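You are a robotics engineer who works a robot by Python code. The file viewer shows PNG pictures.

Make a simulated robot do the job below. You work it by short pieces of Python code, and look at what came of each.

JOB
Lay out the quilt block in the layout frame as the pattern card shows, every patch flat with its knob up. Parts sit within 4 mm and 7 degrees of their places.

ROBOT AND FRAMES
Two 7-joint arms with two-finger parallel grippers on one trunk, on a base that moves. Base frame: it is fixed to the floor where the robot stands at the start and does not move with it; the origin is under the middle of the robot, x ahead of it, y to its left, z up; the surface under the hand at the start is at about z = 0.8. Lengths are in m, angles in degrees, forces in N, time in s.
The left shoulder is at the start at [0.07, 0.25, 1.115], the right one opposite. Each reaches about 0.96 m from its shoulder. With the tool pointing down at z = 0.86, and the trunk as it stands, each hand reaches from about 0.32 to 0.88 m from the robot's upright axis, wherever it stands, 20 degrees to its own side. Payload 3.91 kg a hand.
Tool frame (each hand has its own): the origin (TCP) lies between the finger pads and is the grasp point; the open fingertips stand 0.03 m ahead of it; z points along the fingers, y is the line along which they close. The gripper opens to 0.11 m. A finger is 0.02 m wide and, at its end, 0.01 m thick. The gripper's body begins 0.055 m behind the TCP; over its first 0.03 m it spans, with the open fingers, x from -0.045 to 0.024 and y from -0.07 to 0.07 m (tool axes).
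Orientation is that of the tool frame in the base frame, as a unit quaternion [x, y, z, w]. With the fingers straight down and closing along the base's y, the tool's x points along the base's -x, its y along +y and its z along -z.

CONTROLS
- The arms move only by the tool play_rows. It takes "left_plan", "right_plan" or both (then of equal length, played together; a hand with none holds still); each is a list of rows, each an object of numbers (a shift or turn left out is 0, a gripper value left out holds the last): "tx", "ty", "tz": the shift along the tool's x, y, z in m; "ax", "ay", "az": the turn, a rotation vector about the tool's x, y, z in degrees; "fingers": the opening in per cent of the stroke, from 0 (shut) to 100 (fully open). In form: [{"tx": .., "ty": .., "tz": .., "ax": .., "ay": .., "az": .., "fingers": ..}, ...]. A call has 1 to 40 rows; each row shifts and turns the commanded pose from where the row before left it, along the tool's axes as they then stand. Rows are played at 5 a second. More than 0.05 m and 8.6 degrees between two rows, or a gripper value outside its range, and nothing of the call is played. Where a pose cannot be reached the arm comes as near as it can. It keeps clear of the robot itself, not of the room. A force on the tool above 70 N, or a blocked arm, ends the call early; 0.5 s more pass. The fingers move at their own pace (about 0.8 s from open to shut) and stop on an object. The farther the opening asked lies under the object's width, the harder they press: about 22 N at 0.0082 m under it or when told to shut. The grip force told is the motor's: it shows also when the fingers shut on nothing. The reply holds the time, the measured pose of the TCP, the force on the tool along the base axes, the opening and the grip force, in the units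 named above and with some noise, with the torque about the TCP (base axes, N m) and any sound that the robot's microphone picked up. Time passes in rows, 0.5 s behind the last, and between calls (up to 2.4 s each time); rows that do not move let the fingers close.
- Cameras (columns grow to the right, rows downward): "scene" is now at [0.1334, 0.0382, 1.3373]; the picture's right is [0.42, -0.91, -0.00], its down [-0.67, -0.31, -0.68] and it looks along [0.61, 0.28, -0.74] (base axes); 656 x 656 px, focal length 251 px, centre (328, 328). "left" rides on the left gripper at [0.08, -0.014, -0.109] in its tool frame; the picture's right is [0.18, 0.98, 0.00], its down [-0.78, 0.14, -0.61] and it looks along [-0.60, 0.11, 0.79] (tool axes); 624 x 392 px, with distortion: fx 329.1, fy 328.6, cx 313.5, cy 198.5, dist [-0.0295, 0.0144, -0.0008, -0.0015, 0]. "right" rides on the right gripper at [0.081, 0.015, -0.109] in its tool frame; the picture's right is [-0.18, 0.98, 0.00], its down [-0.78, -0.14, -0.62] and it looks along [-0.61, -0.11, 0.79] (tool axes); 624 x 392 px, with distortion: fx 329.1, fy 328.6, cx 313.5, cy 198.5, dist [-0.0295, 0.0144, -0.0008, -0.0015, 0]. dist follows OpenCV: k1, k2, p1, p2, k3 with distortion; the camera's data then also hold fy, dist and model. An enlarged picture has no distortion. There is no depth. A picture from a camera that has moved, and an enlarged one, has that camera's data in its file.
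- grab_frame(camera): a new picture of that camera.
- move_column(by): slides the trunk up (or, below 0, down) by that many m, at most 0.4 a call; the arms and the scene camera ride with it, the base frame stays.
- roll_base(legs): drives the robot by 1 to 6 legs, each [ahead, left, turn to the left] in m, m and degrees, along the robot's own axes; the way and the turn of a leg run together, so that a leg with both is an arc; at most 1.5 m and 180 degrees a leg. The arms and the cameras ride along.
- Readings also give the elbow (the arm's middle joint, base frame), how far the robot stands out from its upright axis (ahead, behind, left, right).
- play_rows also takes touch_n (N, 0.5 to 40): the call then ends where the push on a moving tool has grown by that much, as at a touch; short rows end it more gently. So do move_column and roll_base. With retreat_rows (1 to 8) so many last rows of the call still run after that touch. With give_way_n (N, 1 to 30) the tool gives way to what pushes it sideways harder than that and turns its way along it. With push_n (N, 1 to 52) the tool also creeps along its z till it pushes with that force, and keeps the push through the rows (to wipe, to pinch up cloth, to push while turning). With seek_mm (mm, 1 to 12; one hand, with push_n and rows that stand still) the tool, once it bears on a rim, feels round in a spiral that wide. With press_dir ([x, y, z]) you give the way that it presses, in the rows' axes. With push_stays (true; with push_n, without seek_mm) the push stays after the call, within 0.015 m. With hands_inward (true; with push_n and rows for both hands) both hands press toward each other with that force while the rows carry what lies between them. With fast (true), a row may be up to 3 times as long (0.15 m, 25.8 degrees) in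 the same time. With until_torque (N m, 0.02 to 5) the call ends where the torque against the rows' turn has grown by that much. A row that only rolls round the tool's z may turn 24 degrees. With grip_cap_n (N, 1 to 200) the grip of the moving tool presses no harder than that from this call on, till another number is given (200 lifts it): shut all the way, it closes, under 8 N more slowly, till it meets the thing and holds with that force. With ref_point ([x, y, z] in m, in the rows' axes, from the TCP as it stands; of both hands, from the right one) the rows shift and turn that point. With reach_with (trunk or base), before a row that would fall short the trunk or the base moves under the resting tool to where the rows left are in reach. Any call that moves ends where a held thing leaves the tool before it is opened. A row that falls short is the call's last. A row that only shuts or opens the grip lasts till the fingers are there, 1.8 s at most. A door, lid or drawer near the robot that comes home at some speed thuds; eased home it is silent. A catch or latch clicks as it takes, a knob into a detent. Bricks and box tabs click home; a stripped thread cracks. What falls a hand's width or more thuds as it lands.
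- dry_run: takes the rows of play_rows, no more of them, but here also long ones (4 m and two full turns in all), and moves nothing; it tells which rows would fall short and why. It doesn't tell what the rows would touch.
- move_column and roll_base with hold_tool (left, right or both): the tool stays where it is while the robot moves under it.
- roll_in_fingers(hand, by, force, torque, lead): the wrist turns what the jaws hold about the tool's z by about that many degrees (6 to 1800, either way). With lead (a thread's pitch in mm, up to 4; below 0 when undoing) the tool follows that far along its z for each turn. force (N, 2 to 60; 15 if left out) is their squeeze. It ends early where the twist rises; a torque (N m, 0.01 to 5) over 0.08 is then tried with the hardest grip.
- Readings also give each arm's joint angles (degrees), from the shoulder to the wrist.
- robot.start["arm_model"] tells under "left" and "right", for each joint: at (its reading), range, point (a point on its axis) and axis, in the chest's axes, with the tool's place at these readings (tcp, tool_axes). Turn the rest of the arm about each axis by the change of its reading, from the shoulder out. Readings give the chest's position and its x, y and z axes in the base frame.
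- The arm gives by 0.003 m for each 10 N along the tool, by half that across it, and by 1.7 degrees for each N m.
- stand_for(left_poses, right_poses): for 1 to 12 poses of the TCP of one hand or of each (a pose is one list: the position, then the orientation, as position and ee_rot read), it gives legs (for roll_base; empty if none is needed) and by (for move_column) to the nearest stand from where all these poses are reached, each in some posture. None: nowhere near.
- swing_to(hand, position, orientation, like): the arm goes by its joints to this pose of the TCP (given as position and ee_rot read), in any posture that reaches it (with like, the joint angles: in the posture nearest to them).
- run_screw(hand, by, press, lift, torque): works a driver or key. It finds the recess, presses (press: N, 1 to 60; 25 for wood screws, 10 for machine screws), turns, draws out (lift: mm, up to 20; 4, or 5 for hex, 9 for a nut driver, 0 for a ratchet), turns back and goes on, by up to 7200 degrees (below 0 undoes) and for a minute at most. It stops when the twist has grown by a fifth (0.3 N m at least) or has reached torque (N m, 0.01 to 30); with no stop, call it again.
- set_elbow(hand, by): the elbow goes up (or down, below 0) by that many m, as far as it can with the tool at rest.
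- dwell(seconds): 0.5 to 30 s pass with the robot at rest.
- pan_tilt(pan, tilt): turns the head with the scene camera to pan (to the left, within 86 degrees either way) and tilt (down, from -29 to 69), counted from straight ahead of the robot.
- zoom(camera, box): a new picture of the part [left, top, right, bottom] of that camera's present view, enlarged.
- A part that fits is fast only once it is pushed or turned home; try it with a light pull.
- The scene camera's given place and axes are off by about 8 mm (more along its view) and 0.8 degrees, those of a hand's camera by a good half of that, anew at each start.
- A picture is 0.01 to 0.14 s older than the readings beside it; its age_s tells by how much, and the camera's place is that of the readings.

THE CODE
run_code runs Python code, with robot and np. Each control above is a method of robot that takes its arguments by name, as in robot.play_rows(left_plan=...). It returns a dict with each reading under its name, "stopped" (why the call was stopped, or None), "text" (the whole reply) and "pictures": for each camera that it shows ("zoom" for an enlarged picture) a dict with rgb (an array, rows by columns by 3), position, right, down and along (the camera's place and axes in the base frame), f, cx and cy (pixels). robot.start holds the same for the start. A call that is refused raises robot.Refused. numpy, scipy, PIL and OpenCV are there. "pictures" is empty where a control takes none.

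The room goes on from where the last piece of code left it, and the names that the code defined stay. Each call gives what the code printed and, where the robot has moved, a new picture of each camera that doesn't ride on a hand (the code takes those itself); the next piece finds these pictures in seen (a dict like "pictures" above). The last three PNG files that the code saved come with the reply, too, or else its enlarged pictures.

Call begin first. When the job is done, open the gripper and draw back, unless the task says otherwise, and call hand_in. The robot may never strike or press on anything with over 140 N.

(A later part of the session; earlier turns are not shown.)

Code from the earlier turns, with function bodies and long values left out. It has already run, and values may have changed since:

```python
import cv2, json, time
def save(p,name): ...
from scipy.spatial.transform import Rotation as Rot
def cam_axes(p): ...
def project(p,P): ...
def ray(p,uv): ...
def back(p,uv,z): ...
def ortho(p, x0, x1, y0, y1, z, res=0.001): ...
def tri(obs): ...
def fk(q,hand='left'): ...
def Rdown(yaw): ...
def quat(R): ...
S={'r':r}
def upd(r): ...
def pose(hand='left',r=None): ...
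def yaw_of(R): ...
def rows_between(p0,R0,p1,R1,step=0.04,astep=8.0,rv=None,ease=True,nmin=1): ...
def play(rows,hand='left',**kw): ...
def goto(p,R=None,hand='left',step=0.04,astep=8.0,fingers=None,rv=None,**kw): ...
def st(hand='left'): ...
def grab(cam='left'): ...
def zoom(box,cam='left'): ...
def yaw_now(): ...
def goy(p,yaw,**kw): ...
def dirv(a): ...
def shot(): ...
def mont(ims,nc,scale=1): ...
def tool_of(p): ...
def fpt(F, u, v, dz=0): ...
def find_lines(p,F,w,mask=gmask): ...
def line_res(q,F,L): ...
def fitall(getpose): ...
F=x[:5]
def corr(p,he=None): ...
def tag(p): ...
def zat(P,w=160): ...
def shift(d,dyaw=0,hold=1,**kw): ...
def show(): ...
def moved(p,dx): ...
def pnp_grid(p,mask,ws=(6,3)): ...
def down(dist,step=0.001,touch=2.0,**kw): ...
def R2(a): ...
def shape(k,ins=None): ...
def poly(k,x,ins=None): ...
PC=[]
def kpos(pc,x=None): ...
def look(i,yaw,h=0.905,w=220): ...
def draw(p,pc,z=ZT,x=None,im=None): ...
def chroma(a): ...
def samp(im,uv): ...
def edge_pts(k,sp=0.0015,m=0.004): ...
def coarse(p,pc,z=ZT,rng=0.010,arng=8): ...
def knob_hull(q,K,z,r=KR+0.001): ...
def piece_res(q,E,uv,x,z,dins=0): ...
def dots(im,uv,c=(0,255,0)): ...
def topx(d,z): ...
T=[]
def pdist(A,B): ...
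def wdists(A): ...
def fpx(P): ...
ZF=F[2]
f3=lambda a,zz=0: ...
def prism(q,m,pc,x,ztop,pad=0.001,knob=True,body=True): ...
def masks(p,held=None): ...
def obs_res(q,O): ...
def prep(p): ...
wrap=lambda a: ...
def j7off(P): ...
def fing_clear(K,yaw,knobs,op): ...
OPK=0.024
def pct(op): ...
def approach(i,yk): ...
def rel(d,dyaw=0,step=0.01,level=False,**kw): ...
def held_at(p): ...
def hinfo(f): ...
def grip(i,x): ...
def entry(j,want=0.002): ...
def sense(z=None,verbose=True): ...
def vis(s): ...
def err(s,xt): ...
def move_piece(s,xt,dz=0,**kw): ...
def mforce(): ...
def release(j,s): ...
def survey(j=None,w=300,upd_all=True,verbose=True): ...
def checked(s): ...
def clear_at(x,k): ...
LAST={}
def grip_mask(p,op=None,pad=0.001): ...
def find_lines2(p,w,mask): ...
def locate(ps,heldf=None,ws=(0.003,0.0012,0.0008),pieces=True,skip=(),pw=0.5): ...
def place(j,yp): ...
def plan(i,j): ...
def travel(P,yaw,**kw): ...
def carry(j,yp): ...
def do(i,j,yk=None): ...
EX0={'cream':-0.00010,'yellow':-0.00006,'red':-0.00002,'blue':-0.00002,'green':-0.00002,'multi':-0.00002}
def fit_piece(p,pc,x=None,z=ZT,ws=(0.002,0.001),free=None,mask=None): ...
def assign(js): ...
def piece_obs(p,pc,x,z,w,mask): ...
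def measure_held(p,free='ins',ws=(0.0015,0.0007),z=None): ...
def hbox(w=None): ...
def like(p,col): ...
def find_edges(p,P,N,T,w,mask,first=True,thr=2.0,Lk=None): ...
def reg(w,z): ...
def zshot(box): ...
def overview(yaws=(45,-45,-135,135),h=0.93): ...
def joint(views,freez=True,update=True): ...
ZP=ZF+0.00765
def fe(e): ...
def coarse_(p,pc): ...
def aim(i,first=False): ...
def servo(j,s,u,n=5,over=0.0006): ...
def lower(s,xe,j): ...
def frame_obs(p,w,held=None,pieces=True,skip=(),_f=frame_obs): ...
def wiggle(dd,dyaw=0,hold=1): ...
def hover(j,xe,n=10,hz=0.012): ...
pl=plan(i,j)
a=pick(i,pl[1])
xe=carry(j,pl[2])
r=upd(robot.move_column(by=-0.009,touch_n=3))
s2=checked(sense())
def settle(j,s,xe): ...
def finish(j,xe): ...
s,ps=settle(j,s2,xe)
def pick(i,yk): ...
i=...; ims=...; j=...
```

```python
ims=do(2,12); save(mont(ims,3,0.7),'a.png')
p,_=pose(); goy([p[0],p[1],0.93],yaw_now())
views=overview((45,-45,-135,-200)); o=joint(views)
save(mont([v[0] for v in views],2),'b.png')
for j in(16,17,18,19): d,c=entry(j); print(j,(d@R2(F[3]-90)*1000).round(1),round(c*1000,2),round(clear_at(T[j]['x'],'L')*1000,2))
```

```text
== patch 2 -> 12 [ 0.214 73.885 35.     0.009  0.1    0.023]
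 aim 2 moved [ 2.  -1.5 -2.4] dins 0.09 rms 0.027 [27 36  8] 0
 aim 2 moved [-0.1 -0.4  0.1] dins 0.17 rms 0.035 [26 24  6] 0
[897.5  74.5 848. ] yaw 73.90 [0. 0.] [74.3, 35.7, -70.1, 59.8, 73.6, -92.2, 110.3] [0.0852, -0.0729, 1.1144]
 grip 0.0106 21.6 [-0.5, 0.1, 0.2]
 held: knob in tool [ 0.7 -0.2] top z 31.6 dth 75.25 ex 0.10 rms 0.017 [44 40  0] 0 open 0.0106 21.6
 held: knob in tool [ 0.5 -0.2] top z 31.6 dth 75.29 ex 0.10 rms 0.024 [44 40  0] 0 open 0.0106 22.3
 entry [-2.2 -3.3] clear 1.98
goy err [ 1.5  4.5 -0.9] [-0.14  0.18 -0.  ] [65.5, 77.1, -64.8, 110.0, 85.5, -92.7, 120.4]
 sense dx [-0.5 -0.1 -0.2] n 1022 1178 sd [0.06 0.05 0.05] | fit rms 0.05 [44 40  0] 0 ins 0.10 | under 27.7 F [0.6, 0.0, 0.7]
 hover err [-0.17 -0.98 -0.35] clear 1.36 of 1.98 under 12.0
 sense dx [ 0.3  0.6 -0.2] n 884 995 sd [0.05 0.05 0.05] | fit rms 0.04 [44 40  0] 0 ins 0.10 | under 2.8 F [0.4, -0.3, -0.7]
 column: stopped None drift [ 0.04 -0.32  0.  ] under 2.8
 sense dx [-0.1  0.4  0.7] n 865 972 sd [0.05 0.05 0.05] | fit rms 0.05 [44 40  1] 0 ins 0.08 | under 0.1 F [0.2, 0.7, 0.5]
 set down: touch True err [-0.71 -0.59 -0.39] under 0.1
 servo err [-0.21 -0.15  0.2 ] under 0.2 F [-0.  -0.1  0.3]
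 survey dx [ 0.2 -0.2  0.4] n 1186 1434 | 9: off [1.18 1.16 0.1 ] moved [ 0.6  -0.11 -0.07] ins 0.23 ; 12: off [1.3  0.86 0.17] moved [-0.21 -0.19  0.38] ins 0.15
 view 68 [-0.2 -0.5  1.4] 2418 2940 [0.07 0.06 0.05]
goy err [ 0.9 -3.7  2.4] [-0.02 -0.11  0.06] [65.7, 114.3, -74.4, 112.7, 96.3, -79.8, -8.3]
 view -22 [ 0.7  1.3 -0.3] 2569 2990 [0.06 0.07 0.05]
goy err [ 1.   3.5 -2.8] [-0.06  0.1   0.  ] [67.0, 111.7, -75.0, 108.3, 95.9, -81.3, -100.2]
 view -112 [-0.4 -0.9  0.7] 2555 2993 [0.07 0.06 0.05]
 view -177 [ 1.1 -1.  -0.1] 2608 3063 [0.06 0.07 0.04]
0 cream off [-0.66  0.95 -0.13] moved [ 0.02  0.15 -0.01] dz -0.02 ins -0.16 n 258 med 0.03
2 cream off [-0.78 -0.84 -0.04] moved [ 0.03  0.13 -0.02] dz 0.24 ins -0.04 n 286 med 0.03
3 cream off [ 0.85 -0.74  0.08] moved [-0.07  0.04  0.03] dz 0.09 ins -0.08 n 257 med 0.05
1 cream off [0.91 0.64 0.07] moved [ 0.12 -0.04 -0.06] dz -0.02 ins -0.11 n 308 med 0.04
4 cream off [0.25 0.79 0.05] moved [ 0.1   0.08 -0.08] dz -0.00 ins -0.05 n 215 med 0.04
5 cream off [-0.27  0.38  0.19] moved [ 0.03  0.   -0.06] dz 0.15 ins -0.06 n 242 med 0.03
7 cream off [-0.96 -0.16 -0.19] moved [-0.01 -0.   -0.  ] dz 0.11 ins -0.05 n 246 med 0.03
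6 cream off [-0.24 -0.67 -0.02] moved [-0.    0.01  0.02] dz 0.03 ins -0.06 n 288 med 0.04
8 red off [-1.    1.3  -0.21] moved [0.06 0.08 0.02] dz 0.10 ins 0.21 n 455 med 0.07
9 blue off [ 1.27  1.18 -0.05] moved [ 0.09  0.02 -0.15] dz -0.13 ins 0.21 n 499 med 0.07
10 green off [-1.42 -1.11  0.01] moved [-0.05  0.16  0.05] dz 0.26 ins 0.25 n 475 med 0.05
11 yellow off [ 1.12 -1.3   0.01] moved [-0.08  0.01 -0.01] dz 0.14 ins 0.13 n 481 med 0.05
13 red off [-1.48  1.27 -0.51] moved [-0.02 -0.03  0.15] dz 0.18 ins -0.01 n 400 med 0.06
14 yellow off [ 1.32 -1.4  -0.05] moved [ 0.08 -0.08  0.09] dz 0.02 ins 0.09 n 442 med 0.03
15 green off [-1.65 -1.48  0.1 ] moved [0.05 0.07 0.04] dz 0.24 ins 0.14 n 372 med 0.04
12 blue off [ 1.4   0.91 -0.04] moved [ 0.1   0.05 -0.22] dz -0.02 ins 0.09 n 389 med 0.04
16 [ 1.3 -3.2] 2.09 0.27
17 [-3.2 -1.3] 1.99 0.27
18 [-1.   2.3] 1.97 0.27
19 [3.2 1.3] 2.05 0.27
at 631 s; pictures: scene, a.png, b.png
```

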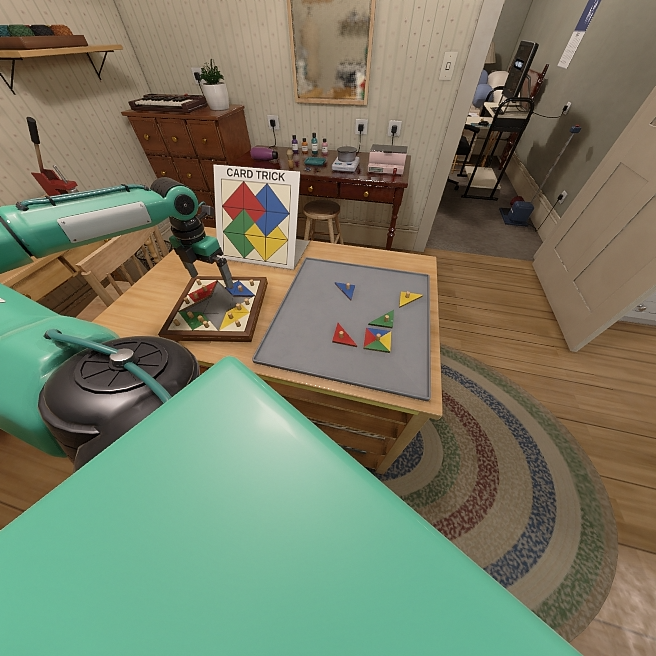

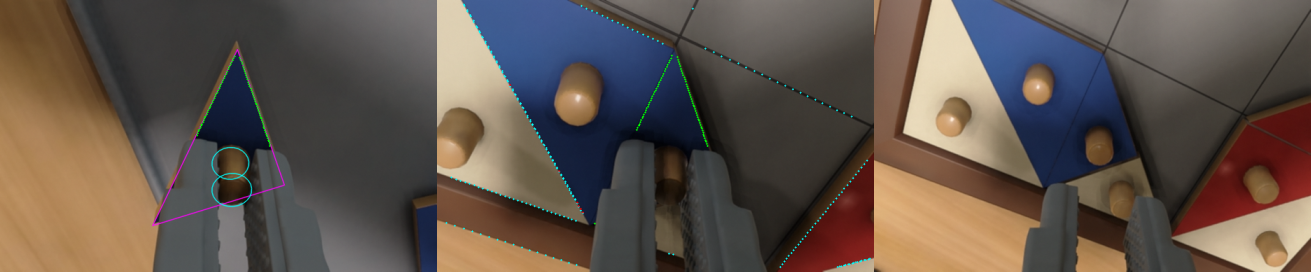

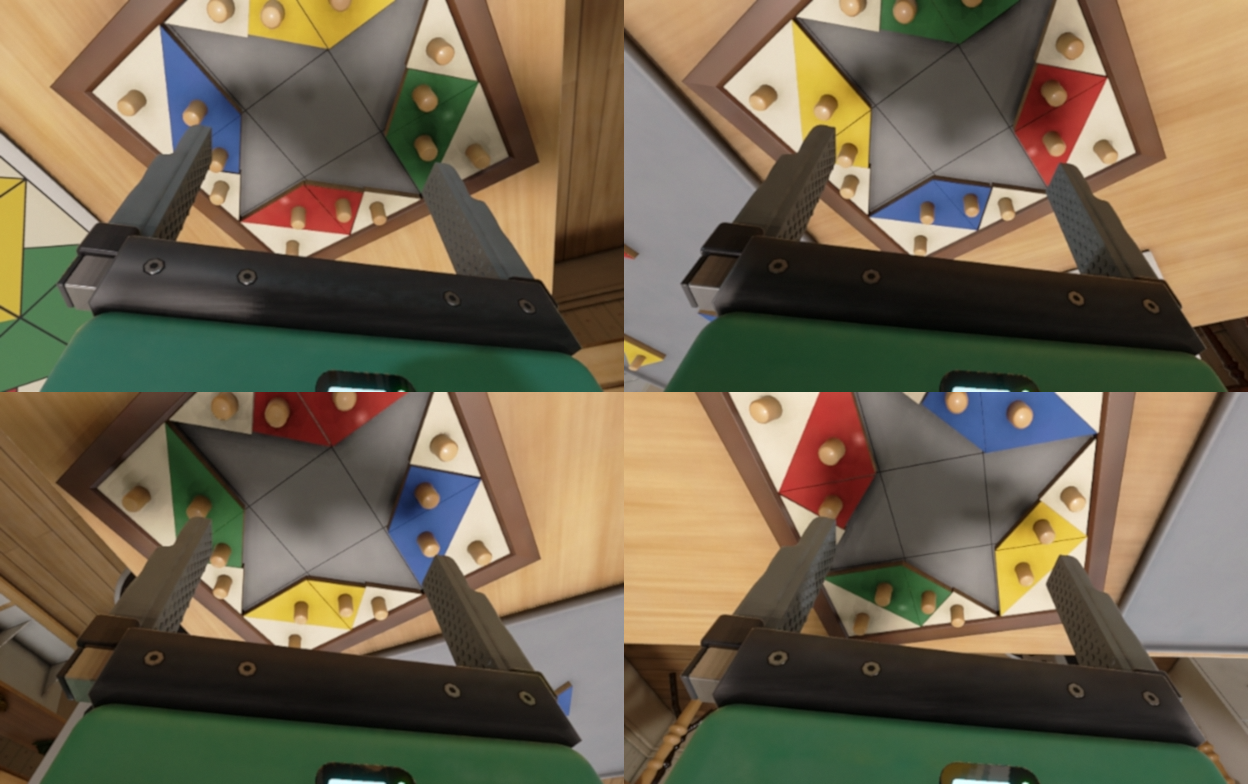

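```python
EX0.update(red=0.00013,blue=0.00013,green=0.00013,yellow=0.00005)
goy(np.r_[F[:2],0.93],-90)
ims=[]
for i,j in[(14,16),(4,17)]: ims+=do(i,j); save(mont(ims,3,0.7),'a.png'); print(S['r']['left_elbow'])
```

```text
== patch 14 -> 16 [-0.291 32.724 45.     0.012  0.068  0.034]
 aim 14 moved [ 0.7  0.1 -0.2] dins 0.05 rms 0.083 [41 39 41] 0
 aim 14 moved [-0.5 -1.4  0. ] dins 0.01 rms 0.078 [41 26 31] 0
[603.1  92.1 846.5] yaw 32.88 [0.22 0.06] [63.6, 63.5, -72.7, 124.0, 76.5, -90.8, 106.5] [0.0845, -0.0719, 1.1188]
 grip 0.0108 21.9 [0.3, -0.5, 1.1]
 held: knob in tool [ 0.6 -0.4] top z 29.9 dth 112.56 ex 0.11 rms 0.061 [93 63 17] 5 open 0.0108 21.9
 held: knob in tool [ 0.6 -0.4] top z 29.9 dth 112.56 ex 0.27 rms 0.081 [93 63 23] 0 open 0.0108 21.9
 entry [ 1.3 -3.2] clear 2.09
goy err [ 2.4 -0.9 -3.2] [-0.64  0.35  0.02] [61.0, 106.2, -72.0, 99.8, 96.7, -78.9, 54.2]
 sense dx [ 1.2 -0.9  1.2] n 1290 1474 sd [0.06 0.05 0.04] | fit rms 0.08 [93 52 21] 12 ins 0.04 | under 28.2 F [-0.2, -0.1, 0.2]
 hover err [0.71 0.14 0.06] clear 1.42 of 2.09 under 12.4
 sense dx [ 0.9  0.1 -0.3] n 1198 1355 sd [0.05 0.04 0.03] | fit rms 0.03 [93 62 23] 0 ins 0.06 | under 2.5 F [0.4, -0.1, 0.3]
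 column: stopped None drift [ 0.4   0.53 -0.02] under 2.5
 sense dx [ 0.8 -0.3 -0.5] n 1236 1382 sd [0.05 0.04 0.03] | fit rms 0.03 [93 63 22] 0 ins 0.01 | under 0.2 F [0.3, 0.3, 0.4]
 set down: touch True err [ 0.88 -0.28  0.05] under 0.2
 servo err [-0.15 -0.16  0.03] under 0.2 F [ 0.2 -0.2 -0. ]
 survey dx [-0.1  0.5 -0.2] n 1330 1637 | 16: off [-0.64  1.16  0.07] moved [-0.09 -0.06  0.1 ] ins 0.02
[0.2343, 0.5505, 1.1624]
== patch 4 -> 17 [   0.001 -119.801  -20.       0.009    0.156    0.029]
 aim 4 moved [ 2.2 -1.1 -2.4] dins 0.04 rms 0.052 [41 44 28] 0
 aim 4 moved [-1.   0.9  0.1] dins 0.11 rms 0.042 [40 31 17] 0
[790.7 150.6 846.4] yaw -119.74 [ 0.21 -0.14] [69.2, 56.0, -71.1, 88.9, 78.3, -90.8, -74.0] [0.0847, -0.0719, 1.116]
 grip 0.0107 22.7 [0.6, 0.3, 0.1]
 held: knob in tool [-1.1 -0.1] top z 31.5 dth 85.29 ex 0.05 rms 0.045 [ 86 112  11] 0 open 0.0107 22.7
 held: knob in tool [-1.1 -0.1] top z 31.5 dth 85.29 ex 0.19 rms 0.073 [ 88 110  11] 0 open 0.0107 22.2
 entry [-3.2 -1.3] clear 1.99
 sense dx [ 0.4 -0.9 -0.6] n 1254 1530 sd [0.05 0.07 0.05] | fit rms 0.08 [ 87 109  10] 1 ins 0.09 | under 28.3 F [-0.3, -0.1, -0.7]
 hover err [ 2.1   0.56 -0.44] clear 2.60 of 1.99 under 12.0
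 hover err [0.62 0.47 0.09] clear 2.04 of 1.99 under 11.9
 sense dx [0.2 0.2 0.1] n 1108 1328 sd [0.05 0.05 0.05] | fit rms 0.07 [ 87 110  12] 0 ins 0.04 | under 2.6 F [-0.8, -0.1, 0.4]
 column: stopped None drift [ 0.47 -0.33 -0.01] under 2.6
 sense dx [ 0.1  0.1 -0.2] n 1079 1292 sd [0.05 0.05 0.05] | fit rms 0.07 [ 88 113   8] 3 ins 0.02 | under -1.1 F [0.2, -0.5, 1.2]
 set down: touch True err [0.68 1.   0.08] under -1.1
 servo err [-0.48  0.22 -0.  ] under 0.9 F [-0.6  1.5  0.2]
 survey dx [-0.1  0.2 -0.5] n 1295 1668 | 17: off [1.52 0.66 0.37] moved [-0.01  0.18  0.37] ins 0.04
[0.2423, 0.5467, 1.1612]
at 695 s; pictures: scene, a.png
```

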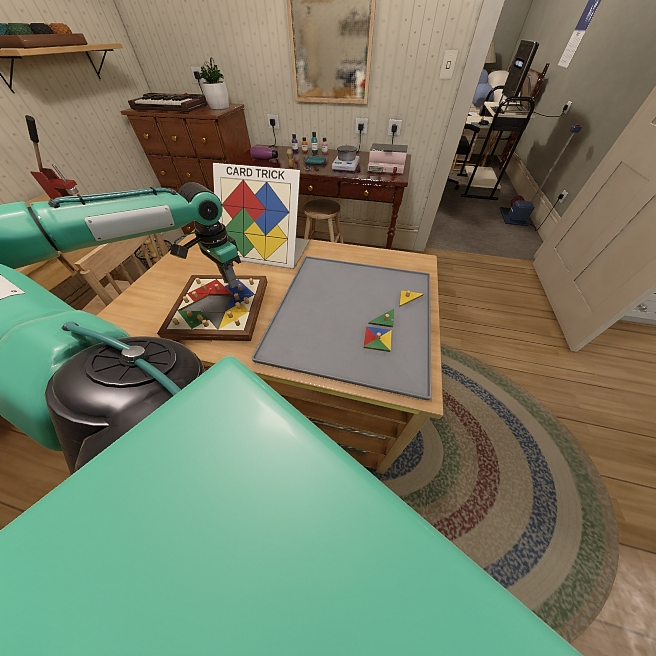

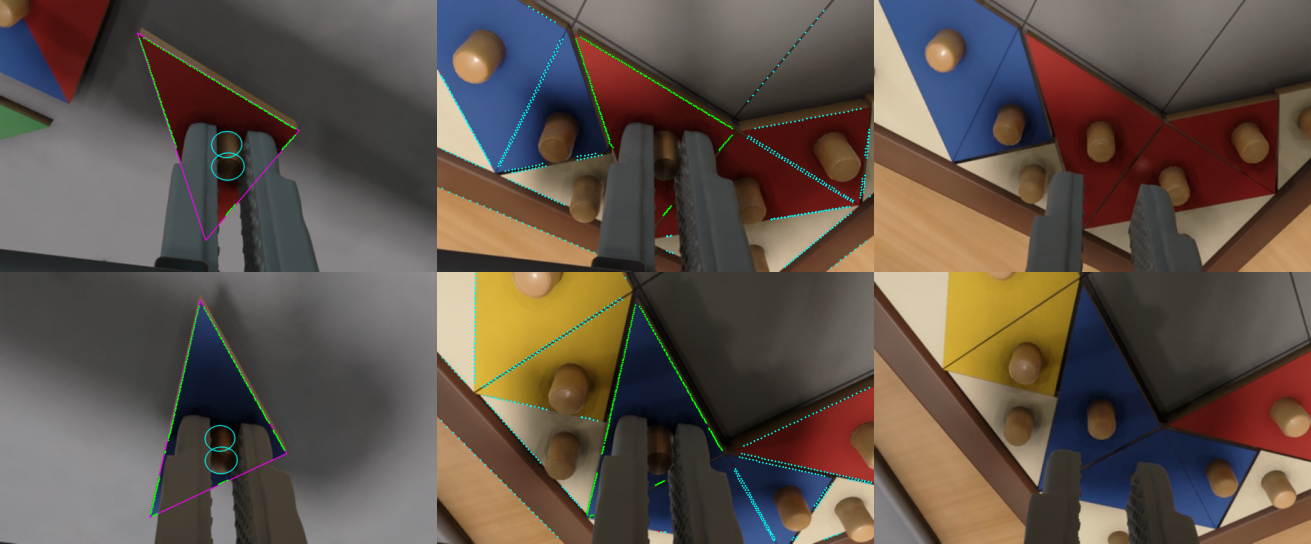

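```python
ims=[]
for i,j in[(6,18),(10,19)]: ims+=do(i,j); save(mont(ims,3,0.7),'a.png'); print(S['r']['left_elbow'])
```

```text
== patch 6 -> 18 [  -0.108  -32.03  -110.       0.01     0.105    0.029]
 aim 6 moved [-0.7 -3.9 -0.3] dins -0.04 rms 0.023 [41 41 25] 0
 aim 6 moved [-0.4  0.4  0.1] dins -0.15 rms 0.030 [41 32 18] 0
[829.  -33.9 848. ] yaw -32.05 [0.32 0.27] [72.5, 31.6, -71.4, 73.0, 72.6, -94.0, 21.2] [0.0864, -0.0723, 1.1182]
 grip 0.0105 22.2 [0.3, -0.1, -0.4]
 held: knob in tool [-0.9 -0. ] top z 31.8 dth 87.31 ex -0.30 rms 0.048 [91 99  9] 2 open 0.0105 22.2
 held: knob in tool [-0.8  0.1] top z 31.8 dth 87.19 ex -0.09 rms 0.078 [93 77 10] 13 open 0.0105 22.0
 entry [-1.   2.3] clear 1.97
 sense dx [1.2 1.1 0.2] n 1171 1483 sd [0.07 0.06 0.06] | fit rms 0.13 [91 93  9] 15 ins -0.18 | under 26.1 F [0.0, 0.4, 1.1]
 hover err [ 0.74 -0.79  0.36] clear 1.94 of 1.97 under 11.5
 sense dx [-0.6  0.3  0.3] n 1131 1389 sd [0.06 0.05 0.06] | fit rms 0.04 [ 91 110  11] 1 ins -0.17 | under 3.1 F [0.0, 0.8, -0.1]
 column: stopped None drift [ 0.11 -0.3  -0.02] under 3.1
 sense dx [ 0.  -0.   0.4] n 1082 1340 sd [0.06 0.05 0.06] | fit rms 0.03 [ 93 108  10] 0 ins -0.25 | under -1.3 F [0.7, -0.5, 0.4]
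 set down: touch True err [ 0.72 -0.45  0.36] under -1.3
 servo err [0.32 0.08 0.05] under 0.2 F [0.  0.  0.2]
 survey dx [-0.1  0.6  0.5] n 1302 1699 | 18: off [ 0.51 -1.15  0.01] moved [ 0.13 -0.02  0.05] ins -0.04
[0.1608, 0.5428, 1.2015]
== patch 10 -> 19 [ 1.146 70.504 80.     0.013  0.043  0.032]
 aim 10 moved [-0.5 -0.8 -0.6] dins 0.06 rms 0.067 [41 46 32] 2
 aim 10 moved [ 0.7 -0.4 -0. ] dins 0.09 rms 0.045 [41 31 18] 2
[704.6  -0.2 846.6] yaw 70.46 [-0.07  0.09] [65.8, 43.8, -68.4, 101.7, 73.7, -97.5, 139.0] [0.0846, -0.074, 1.1123]
 grip 0.0105 22.1 [0.1, -0.2, 0.6]
 held: knob in tool [ 0.8 -0.1] top z 30.5 dth 166.98 ex 0.10 rms 0.035 [93 50 46] 0 open 0.0105 22.1
 held: knob in tool [ 0.9 -0.2] top z 30.5 dth 167.02 ex 0.22 rms 0.027 [93 50 49] 0 open 0.0105 21.8
 entry [4.4 0.9] clear 1.88
 sense dx [0.6 0.6 0.5] n 1430 1713 sd [0.06 0.06 0.04] | fit rms 0.05 [93 51 28] 0 ins 0.16 | under 27.8 F [0.7, -0.5, 0.3]
 hover err [ 1.16 -0.22  0.1 ] clear 1.79 of 1.88 under 12.3
 sense dx [-0.4  0.2 -0.2] n 1305 1441 sd [0.05 0.05 0.04] | fit rms 0.07 [93 48 41] 13 ins 0.06 | under 2.6 F [0.9, 0.3, 0.0]
 column: stopped None drift [ 0.23 -0.12  0.  ] under 2.6
 sense dx [-0.2  0.4 -0.1] n 1290 1445 sd [0.05 0.05 0.04] | fit rms 0.08 [93 49 44] 10 ins 0.03 | under -0.3 F [-0.3, 0.0, 0.1]
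 set down: touch True err [ 1.24 -0.23  0.06] under -0.3
 servo err [0.09 0.17 0.05] under 0.1 F [-0.1 -0.2  0.5]
 survey dx [ 0.3 -0.5 -0.1] n 1363 1846 | 12: off [0.8  0.87 0.06] moved [-0.47 -0.08  0.26] ins -0.09 ; 16: off [-0.35  1.22  0.12] moved [0.29 0.06 0.05] ins -0.13 ; 19: off [-1.11 -1.    0.19] moved [ 0.03 -0.13  0.23] ins 0.02
[0.161, 0.5359, 1.2151]
at 748 s; pictures: scene, a.png
```

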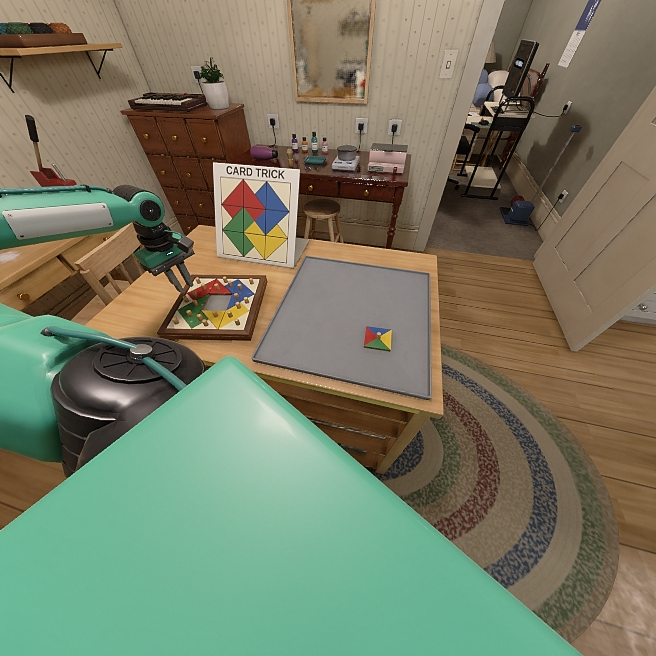

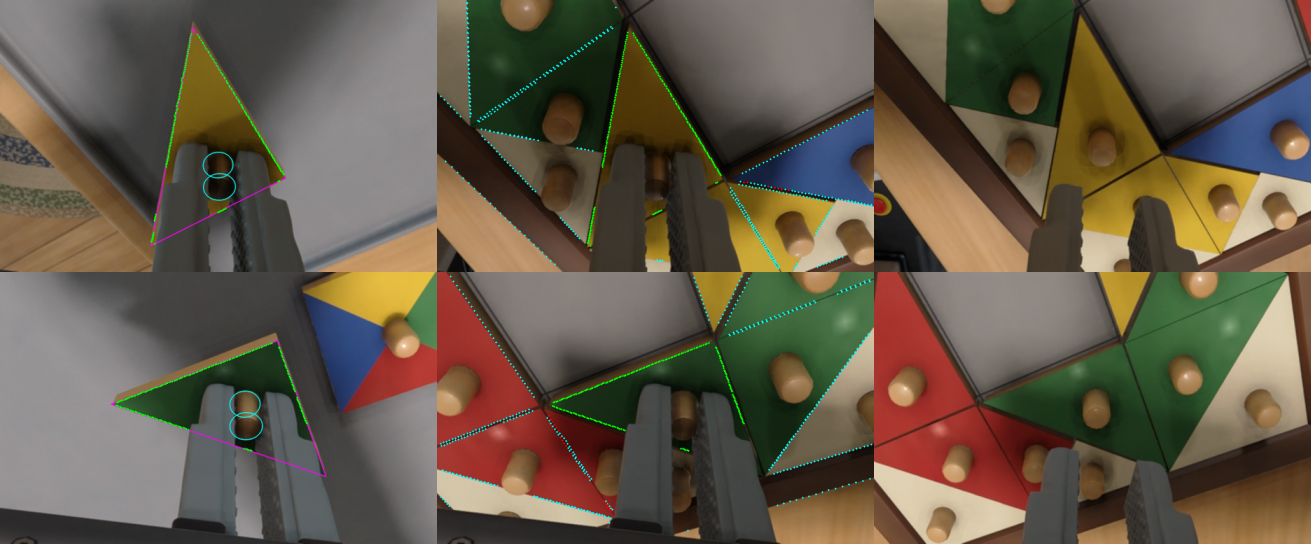

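```python
p,_=pose(); goy([p[0],p[1],0.93],yaw_now())
views=overview((45,-45,-135,-200)); o=joint(views)
print('centre clearance',clear_at(T[20]['x'],'Q')*1000, entry(20))
goy(np.r_[F[:2],0.93],-90)
i=j=20; pl=plan(i,j); print(np.round(pl,3)); a=pick(i,pl[1]); xe=carry(j,pl[2]); s=checked(sense()); print(fe(err(s,xe)))
save(mont([a[0],a[1]]+vis(s),2),'a.png')
```

```text
view 68 [-0.8  0.3 -0. ] 3063 4081 [0.12 0.09 0.05]
 view -22 [ 0.4  0.3 -1.3] 3067 3998 [0.09 0.11 0.06]
 view -112 [ 0.8  0.2 -0.1] 2874 4060 [0.12 0.09 0.06]
 view -177 [ 1.4  0.4 -0.1] 3102 4046 [0.1  0.12 0.05]
0 cream off [-0.69  1.03 -0.16] moved [-0.    0.09 -0.03] dz -0.11 ins -0.17 n 263 med 0.02
2 cream off [-0.8  -0.83 -0.02] moved [ 0.16 -0.03  0.04] dz 0.21 ins -0.06 n 292 med 0.03
3 cream off [ 0.88 -0.77  0.08] moved [ 0.03 -0.02 -0.01] dz 0.04 ins -0.09 n 248 med 0.06
1 cream off [0.88 0.71 0.11] moved [-0.03  0.08  0.03] dz -0.08 ins -0.08 n 309 med 0.04
4 cream off [0.25 0.83 0.04] moved [0.05 0.07 0.02] dz -0.08 ins -0.06 n 221 med 0.04
5 cream off [-0.31  0.44  0.18] moved [-0.04  0.06 -0.01] dz 0.10 ins -0.06 n 241 med 0.05
7 cream off [-0.93 -0.13 -0.18] moved [-0.04  0.07  0.05] dz 0.11 ins -0.04 n 250 med 0.03
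6 cream off [-0.24 -0.6  -0.02] moved [-0.03 -0.01  0.06] dz 0.03 ins -0.04 n 288 med 0.05
8 red off [-1.04  1.33 -0.18] moved [0.01 0.03 0.02] dz 0.07 ins 0.21 n 451 med 0.06
9 blue off [1.21 1.18 0.08] moved [-0.06 -0.    0.13] dz 0.02 ins 0.21 n 511 med 0.07
10 green off [-1.35 -1.21  0.02] moved [ 0.1  -0.08  0.06] dz 0.21 ins 0.28 n 494 med 0.04
11 yellow off [ 1.19 -1.31 -0.01] moved [ 0.    0.01 -0.05] dz 0.02 ins 0.10 n 474 med 0.04
13 red off [-1.47  1.3  -0.53] moved [-0.05 -0.07  0.12] dz 0.06 ins -0.03 n 402 med 0.05
14 yellow off [ 1.37 -1.36 -0.07] moved [ 0.03 -0.05  0.06] dz -0.09 ins 0.09 n 429 med 0.05
15 green off [-1.66 -1.49  0.05] moved [-0.1  -0.03 -0.02] dz 0.01 ins 0.11 n 375 med 0.04
12 blue off [ 1.41  0.91 -0.03] moved [ 0.6   0.05 -0.09] dz -0.08 ins 0.09 n 396 med 0.04
16 red off [-0.74  1.14  0.19] moved [-0.1  -0.02  0.12] dz -0.09 ins -0.03 n 785 med 0.06
17 blue off [1.51 0.58 0.42] moved [-0.02 -0.08  0.06] dz -0.04 ins -0.06 n 830 med 0.07
18 yellow off [ 0.47 -1.17 -0.01] moved [-0.04 -0.02 -0.01] dz 0.14 ins -0.01 n 750 med 0.05
19 green off [-0.97 -1.12  0.11] moved [ 0.14 -0.13 -0.08] dz 0.25 ins 0.09 n 798 med 0.06
centre clearance 1.529541189946415 (array([0., 0.]), np.float64(0.001529541189946415))
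[  -0.096  -29.545 -110.       0.03     1.       0.086]
 aim 20 moved [-0.1 -1.   0.1] dins 0.11 rms 0.126 [41 20 34 41] 0
 aim 20 moved [-0.1  1.4  0.2] dins 0.20 rms 0.085 [41 17 22 41] 0
[631.3   0.9 847.2] yaw -29.43 [0.09 0.33] [65.0, 47.5, -71.0, 115.1, 74.6, -97.2, 49.3] [0.0845, -0.0721, 1.1139]
 grip 0.0108 21.5 [-0.2, 0.2, 0.1]
 held: knob in tool [-1.9 -0.2] top z 32.2 dth 132.82 ex -0.00 rms 0.092 [94 56 20 93] 9 open 0.0108 21.5
 held: knob in tool [-1.8 -0.3] top z 32.2 dth 132.84 ex 0.09 rms 0.086 [94 56 21 93] 8 open 0.0108 21.8
 entry [0. 0.] clear 1.53
 sense dx [0.9 0.7 0.5] n 1882 2298 sd [0.05 0.04 0.04] | fit rms 0.10 [94 53 29 93] 3 ins 0.02 | under 27.9 F [-0.6, 0.1, -0.3]
[ 0.32  1.12 -0.07]
at 779 s; pictures: scene, a.png
```

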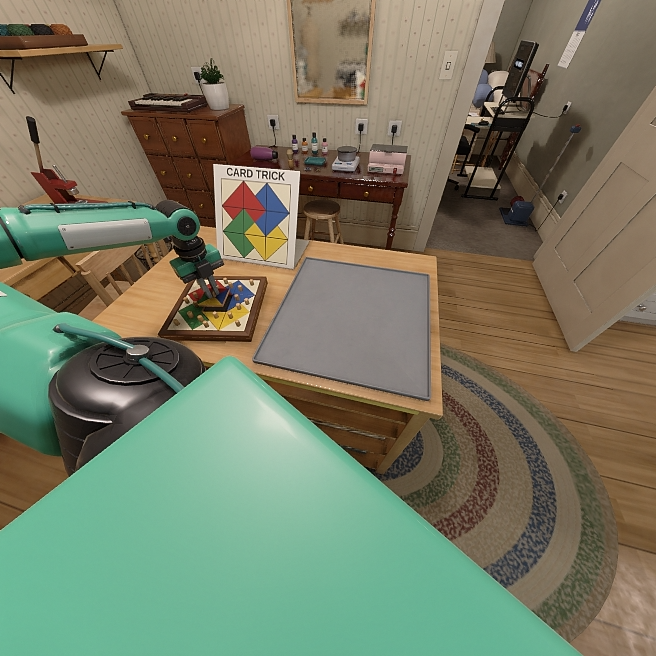

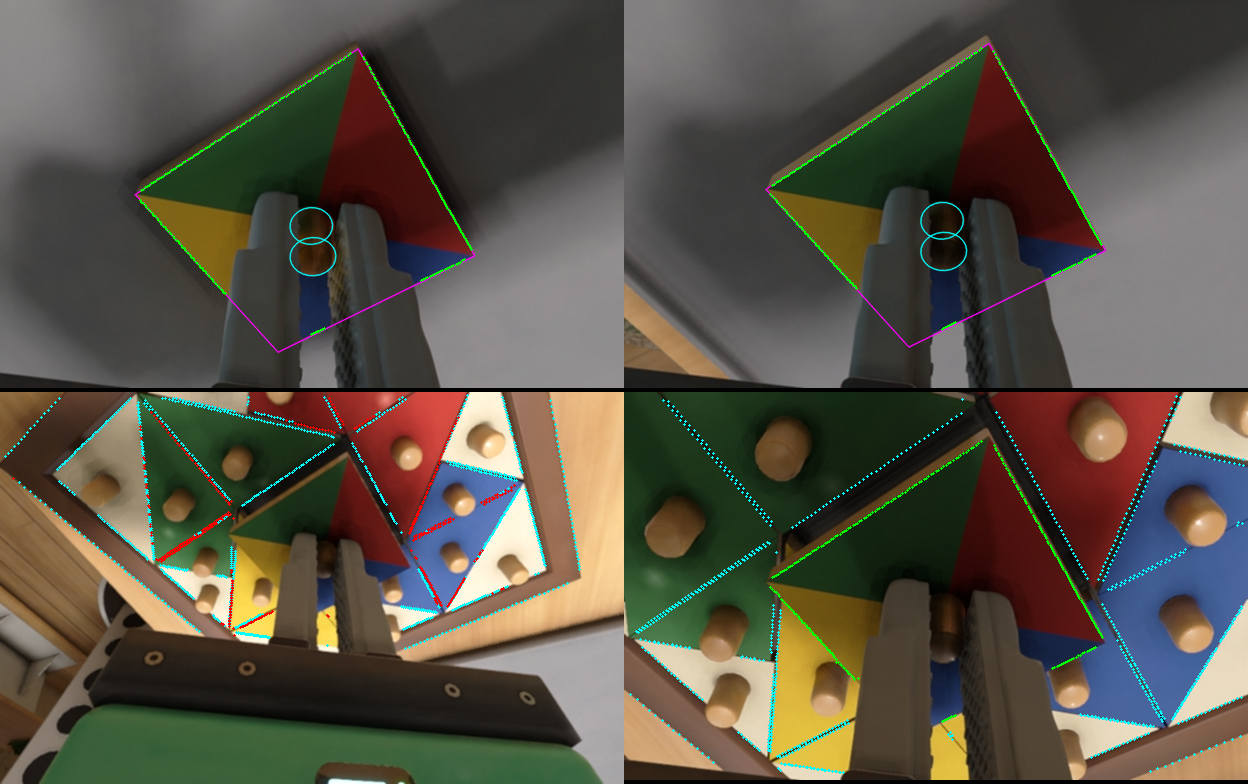

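```python
T[20]['x']=T[20]['nom']+np.r_[R2(F[3]-90)@np.array([0.0002,0.0]),0]; xe=T[20]['x'].copy()
s,ps=finish(20,xe); hh=vis(s); save(mont([s['w'],s['z']]+ps,2),'a.png')
```

```text
sense dx [0.9 0.7 0.5] n 1886 2304 sd [0.05 0.04 0.04] | fit rms 0.09 [94 54 29 93] 2 ins 0.02 | under 27.8 F [-0.6, 0.1, -0.3]
 hover err [-0.99 -0.06  0.53] clear 0.44 of 1.66 under 12.0
 hover err [ 0.89 -1.08 -0.33] clear 0.61 of 1.66 under 12.4
 hover err [-0.3   0.01  0.2 ] clear 1.32 of 1.66 under 13.2
 sense dx [-0.5 -0.4 -0.4] n 1585 1914 sd [0.04 0.04 0.03] | fit rms 0.05 [94 57 16 90] 4 ins -0.03 | under 2.6 F [-1.1, -0.3, 0.4]
 column: stopped None drift [0.15 0.24 0.02] under 2.6
 sense dx [ 0.2  0.9 -0.4] n 1558 1878 sd [0.04 0.04 0.03] | fit rms 0.04 [94 57 30 94] 0 ins -0.03 | under -0.2 F [-0.3, 1.3, 0.8]
 set down: touch True err [-0.61 -0.36  0.09] under -0.2
 survey dx [ 0.2 -0.4 -1.6] n 1973 2583 | 20: off [ 0.73  0.37 -0.08] moved [ 0.05 -0.06  0.01] ins 0.00
at 788 s; pictures: scene, a.png
```

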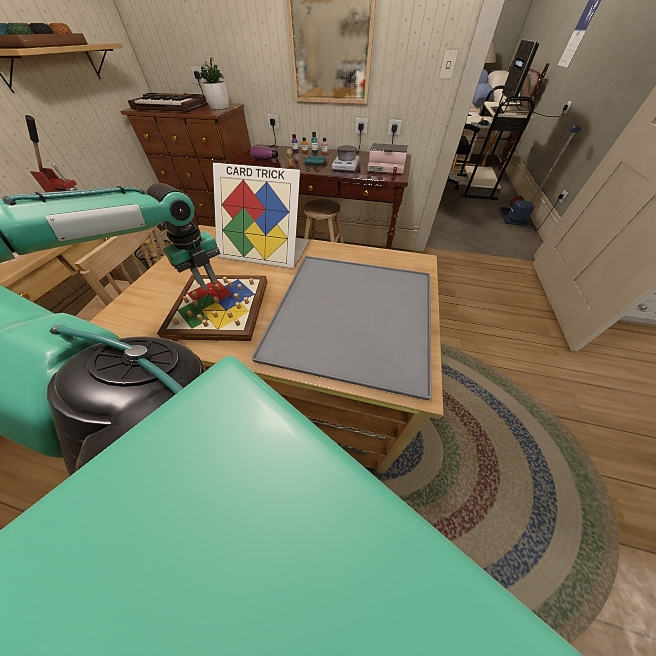

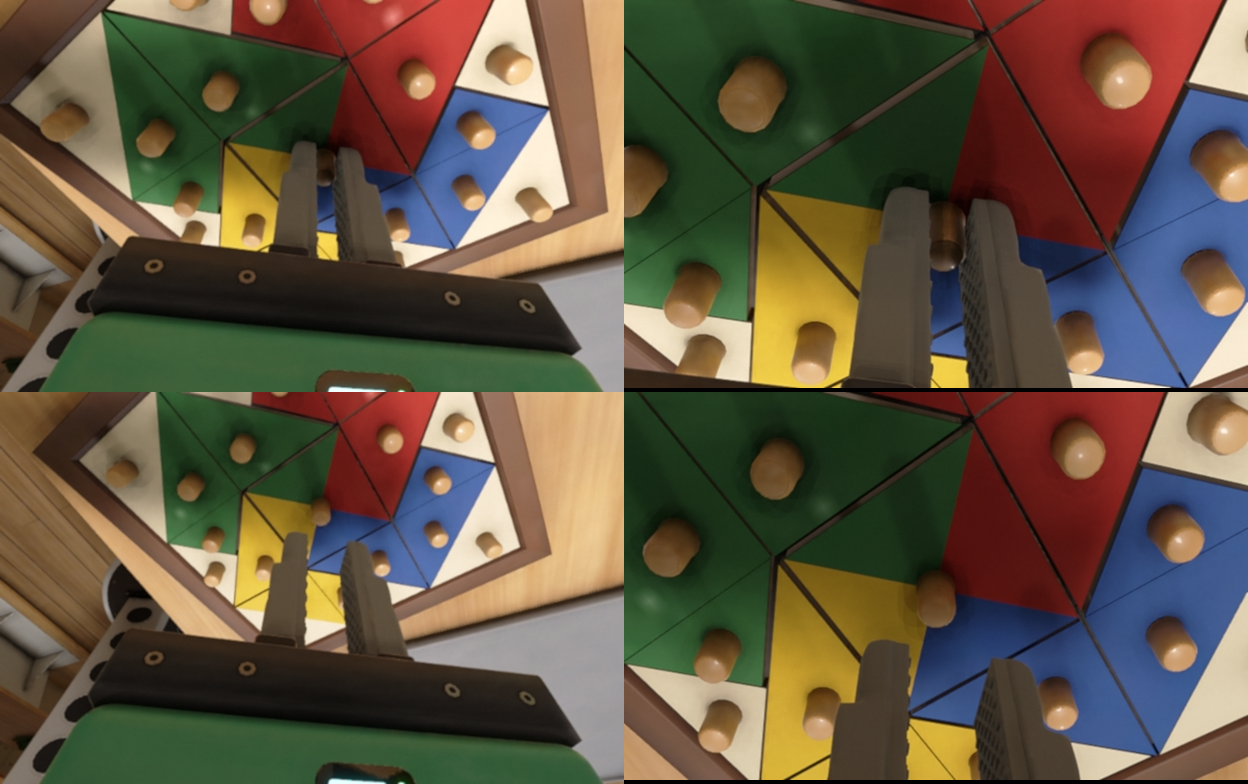

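```python
p,_=pose(); goy([p[0],p[1],0.935],yaw_now())
views=overview((45,-45,-135,-200),h=0.935); o=joint(views)
E=np.array([fe(o[k][0]-T[k]['nom']) for k in sorted(o)]); print('n',len(o),'max offset mm',np.linalg.norm(E[:,:2],axis=1).max(),'max turn',abs(E[:,2]).max(),'max dz',max(abs(v[1]-ZP) for v in o.values())*1000)
goy(np.r_[F[:2],1.02]-0.09*dirv(F[3]),F[3],fingers=100,hold=2)
z=zshot([150,3,520,236]); (z,),inf=locate([z],None,pw=0.15); print((inf['dx'][:3]*1000).round(1))
g=np.linspace(-0.35,3.35,656); U,V=np.meshgrid(g,g[::-1]); uv=project(corr(z),fpt(F,U,V,ZP-ZF)).astype(np.float32)
top=cv2.remap(z['rgb'],uv[...,0],uv[...,1],cv2.INTER_CUBIC)
goy([0.56,0.12,1.06],-10,hold=2); st()
sc=grab('scene'); card=zoom([200,155,320,275],'scene'); blk=zoom([152,245,272,365],'scene')
save(mont([top,card],2),'a.png'); save(blk,'b.png')
```

```text
view 68 [-0.1 -1.  -0.3] 3573 4628 [0.11 0.09 0.06]
 view -22 [ 0.9 -0.   0.7] 3602 4547 [0.08 0.11 0.05]
 view -112 [ 0.4  0.2 -0.2] 3717 4661 [0.11 0.09 0.06]
 view -177 [-0.8 -0.7 -0.7] 3590 4611 [0.1  0.12 0.05]
0 cream off [-0.66  0.99 -0.13] moved [ 0.02 -0.04  0.03] dz -0.06 ins -0.18 n 280 med 0.02
2 cream off [-0.76 -0.83 -0.03] moved [ 0.04  0.   -0.01] dz 0.25 ins -0.05 n 304 med 0.03
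3 cream off [ 0.88 -0.77  0.08] moved [-0. -0.  0.] dz 0.06 ins -0.09 n 280 med 0.06
1 cream off [0.91 0.67 0.08] moved [ 0.03 -0.04 -0.02] dz -0.07 ins -0.10 n 339 med 0.03
4 cream off [0.25 0.83 0.03] moved [ 0.01 -0.   -0.01] dz -0.09 ins -0.07 n 216 med 0.05
5 cream off [-0.29  0.41  0.19] moved [ 0.01 -0.03  0.01] dz 0.11 ins -0.06 n 243 med 0.04
7 cream off [-0.93 -0.16 -0.19] moved [0.   0.11 0.02] dz 0.12 ins -0.05 n 248 med 0.03
6 cream off [-0.23 -0.64 -0.01] moved [ 0.01 -0.04  0.01] dz 0.03 ins -0.05 n 288 med 0.05
8 red off [-1.06  1.28 -0.16] moved [-0.02 -0.05  0.02] dz 0.07 ins 0.22 n 454 med 0.05
9 blue off [1.21 1.14 0.06] moved [ 0.   -0.04 -0.02] dz 0.02 ins 0.21 n 526 med 0.05
10 green off [-1.36 -1.24  0.  ] moved [-0.   -0.03 -0.02] dz 0.21 ins 0.30 n 493 med 0.05
11 yellow off [ 1.17 -1.34  0.02] moved [-0.02 -0.03  0.03] dz 0.04 ins 0.11 n 484 med 0.04
13 red off [-1.47  1.26 -0.52] moved [ 0.   -0.04  0.01] dz 0.03 ins -0.03 n 390 med 0.05
14 yellow off [ 1.38 -1.4  -0.05] moved [ 0.01 -0.04  0.02] dz -0.12 ins 0.08 n 438 med 0.04
15 green off [-1.63 -1.48  0.06] moved [-0.02  0.04  0.01] dz 0.12 ins 0.12 n 380 med 0.03
12 blue off [ 1.39  0.9  -0.04] moved [-0.04  0.02  0.11] dz -0.04 ins 0.09 n 397 med 0.03
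16 red off [-0.77  1.19  0.13] moved [-0.03  0.06 -0.06] dz -0.01 ins 0.01 n 795 med 0.04
17 blue off [1.55 0.57 0.39] moved [ 0.02 -0.02  0.02] dz 0.06 ins -0.04 n 858 med 0.05
18 yellow off [ 0.46 -1.2   0.02] moved [ 0.    0.06 -0.01] dz 0.11 ins -0.00 n 782 med 0.05
19 green off [-0.95 -1.14  0.12] moved [0.   0.07 0.01] dz 0.19 ins 0.07 n 794 med 0.05
20 multi off [ 0.7   0.41 -0.06] moved [-0.04  0.04  0.02] dz 0.13 ins -0.01 n 1357 med 0.04
n 21 max offset mm 2.2016584657934573 max turn 0.52 max dz 0.2502774649726369
[-0.2  0.2  0. ]
left p [0.5596 0.1204 1.059 ] yaw -9.9 tilt [0. 0.] q [75.8, 64.1, -48.9, 129.0, 103.5, -115.6, 70.8] open 0.1097 gf 0.0 F [-1.3, 0.1, -0.7] chest [0.0844, -0.0722, 1.1194]
at 814 s; pictures: scene, a.png, b.png
```

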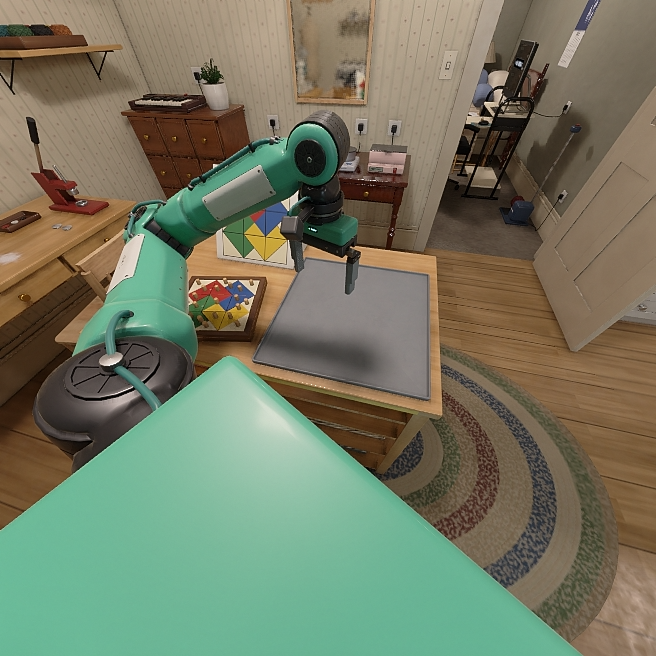

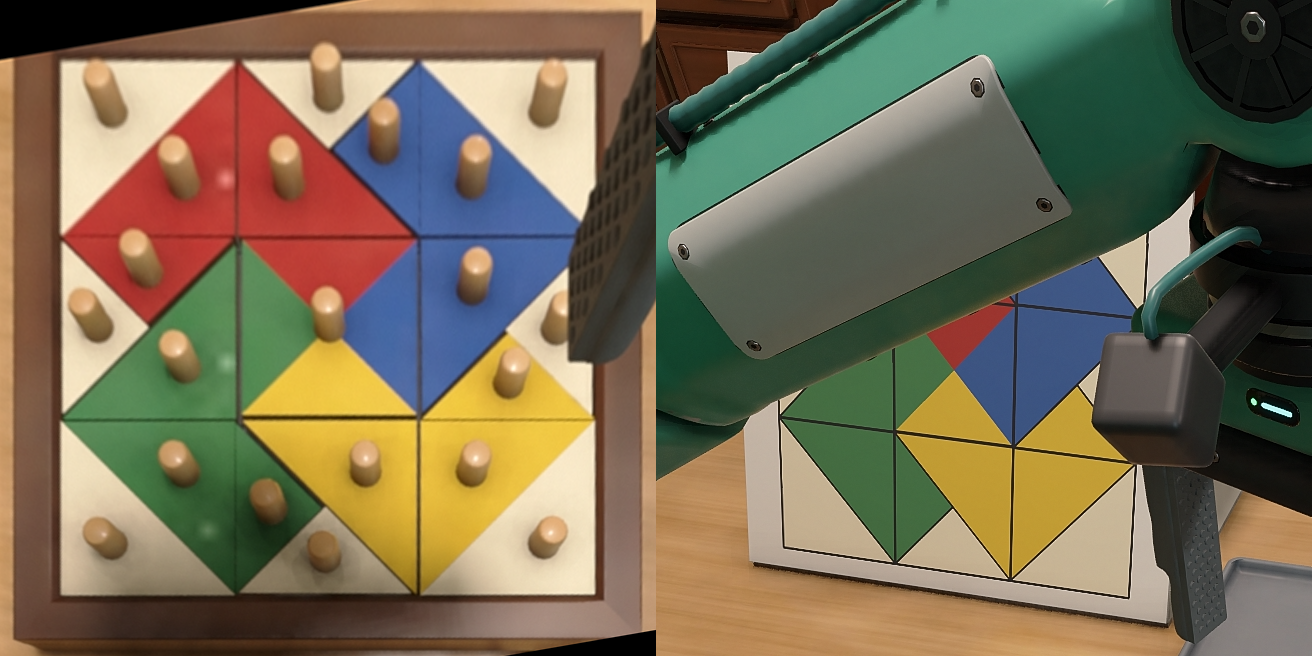

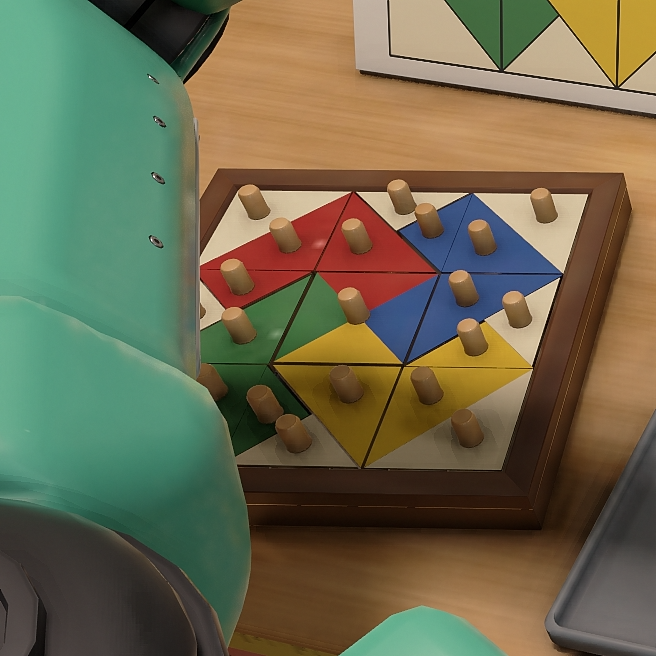

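Request:
hand_in()

```text
Handed in.
```

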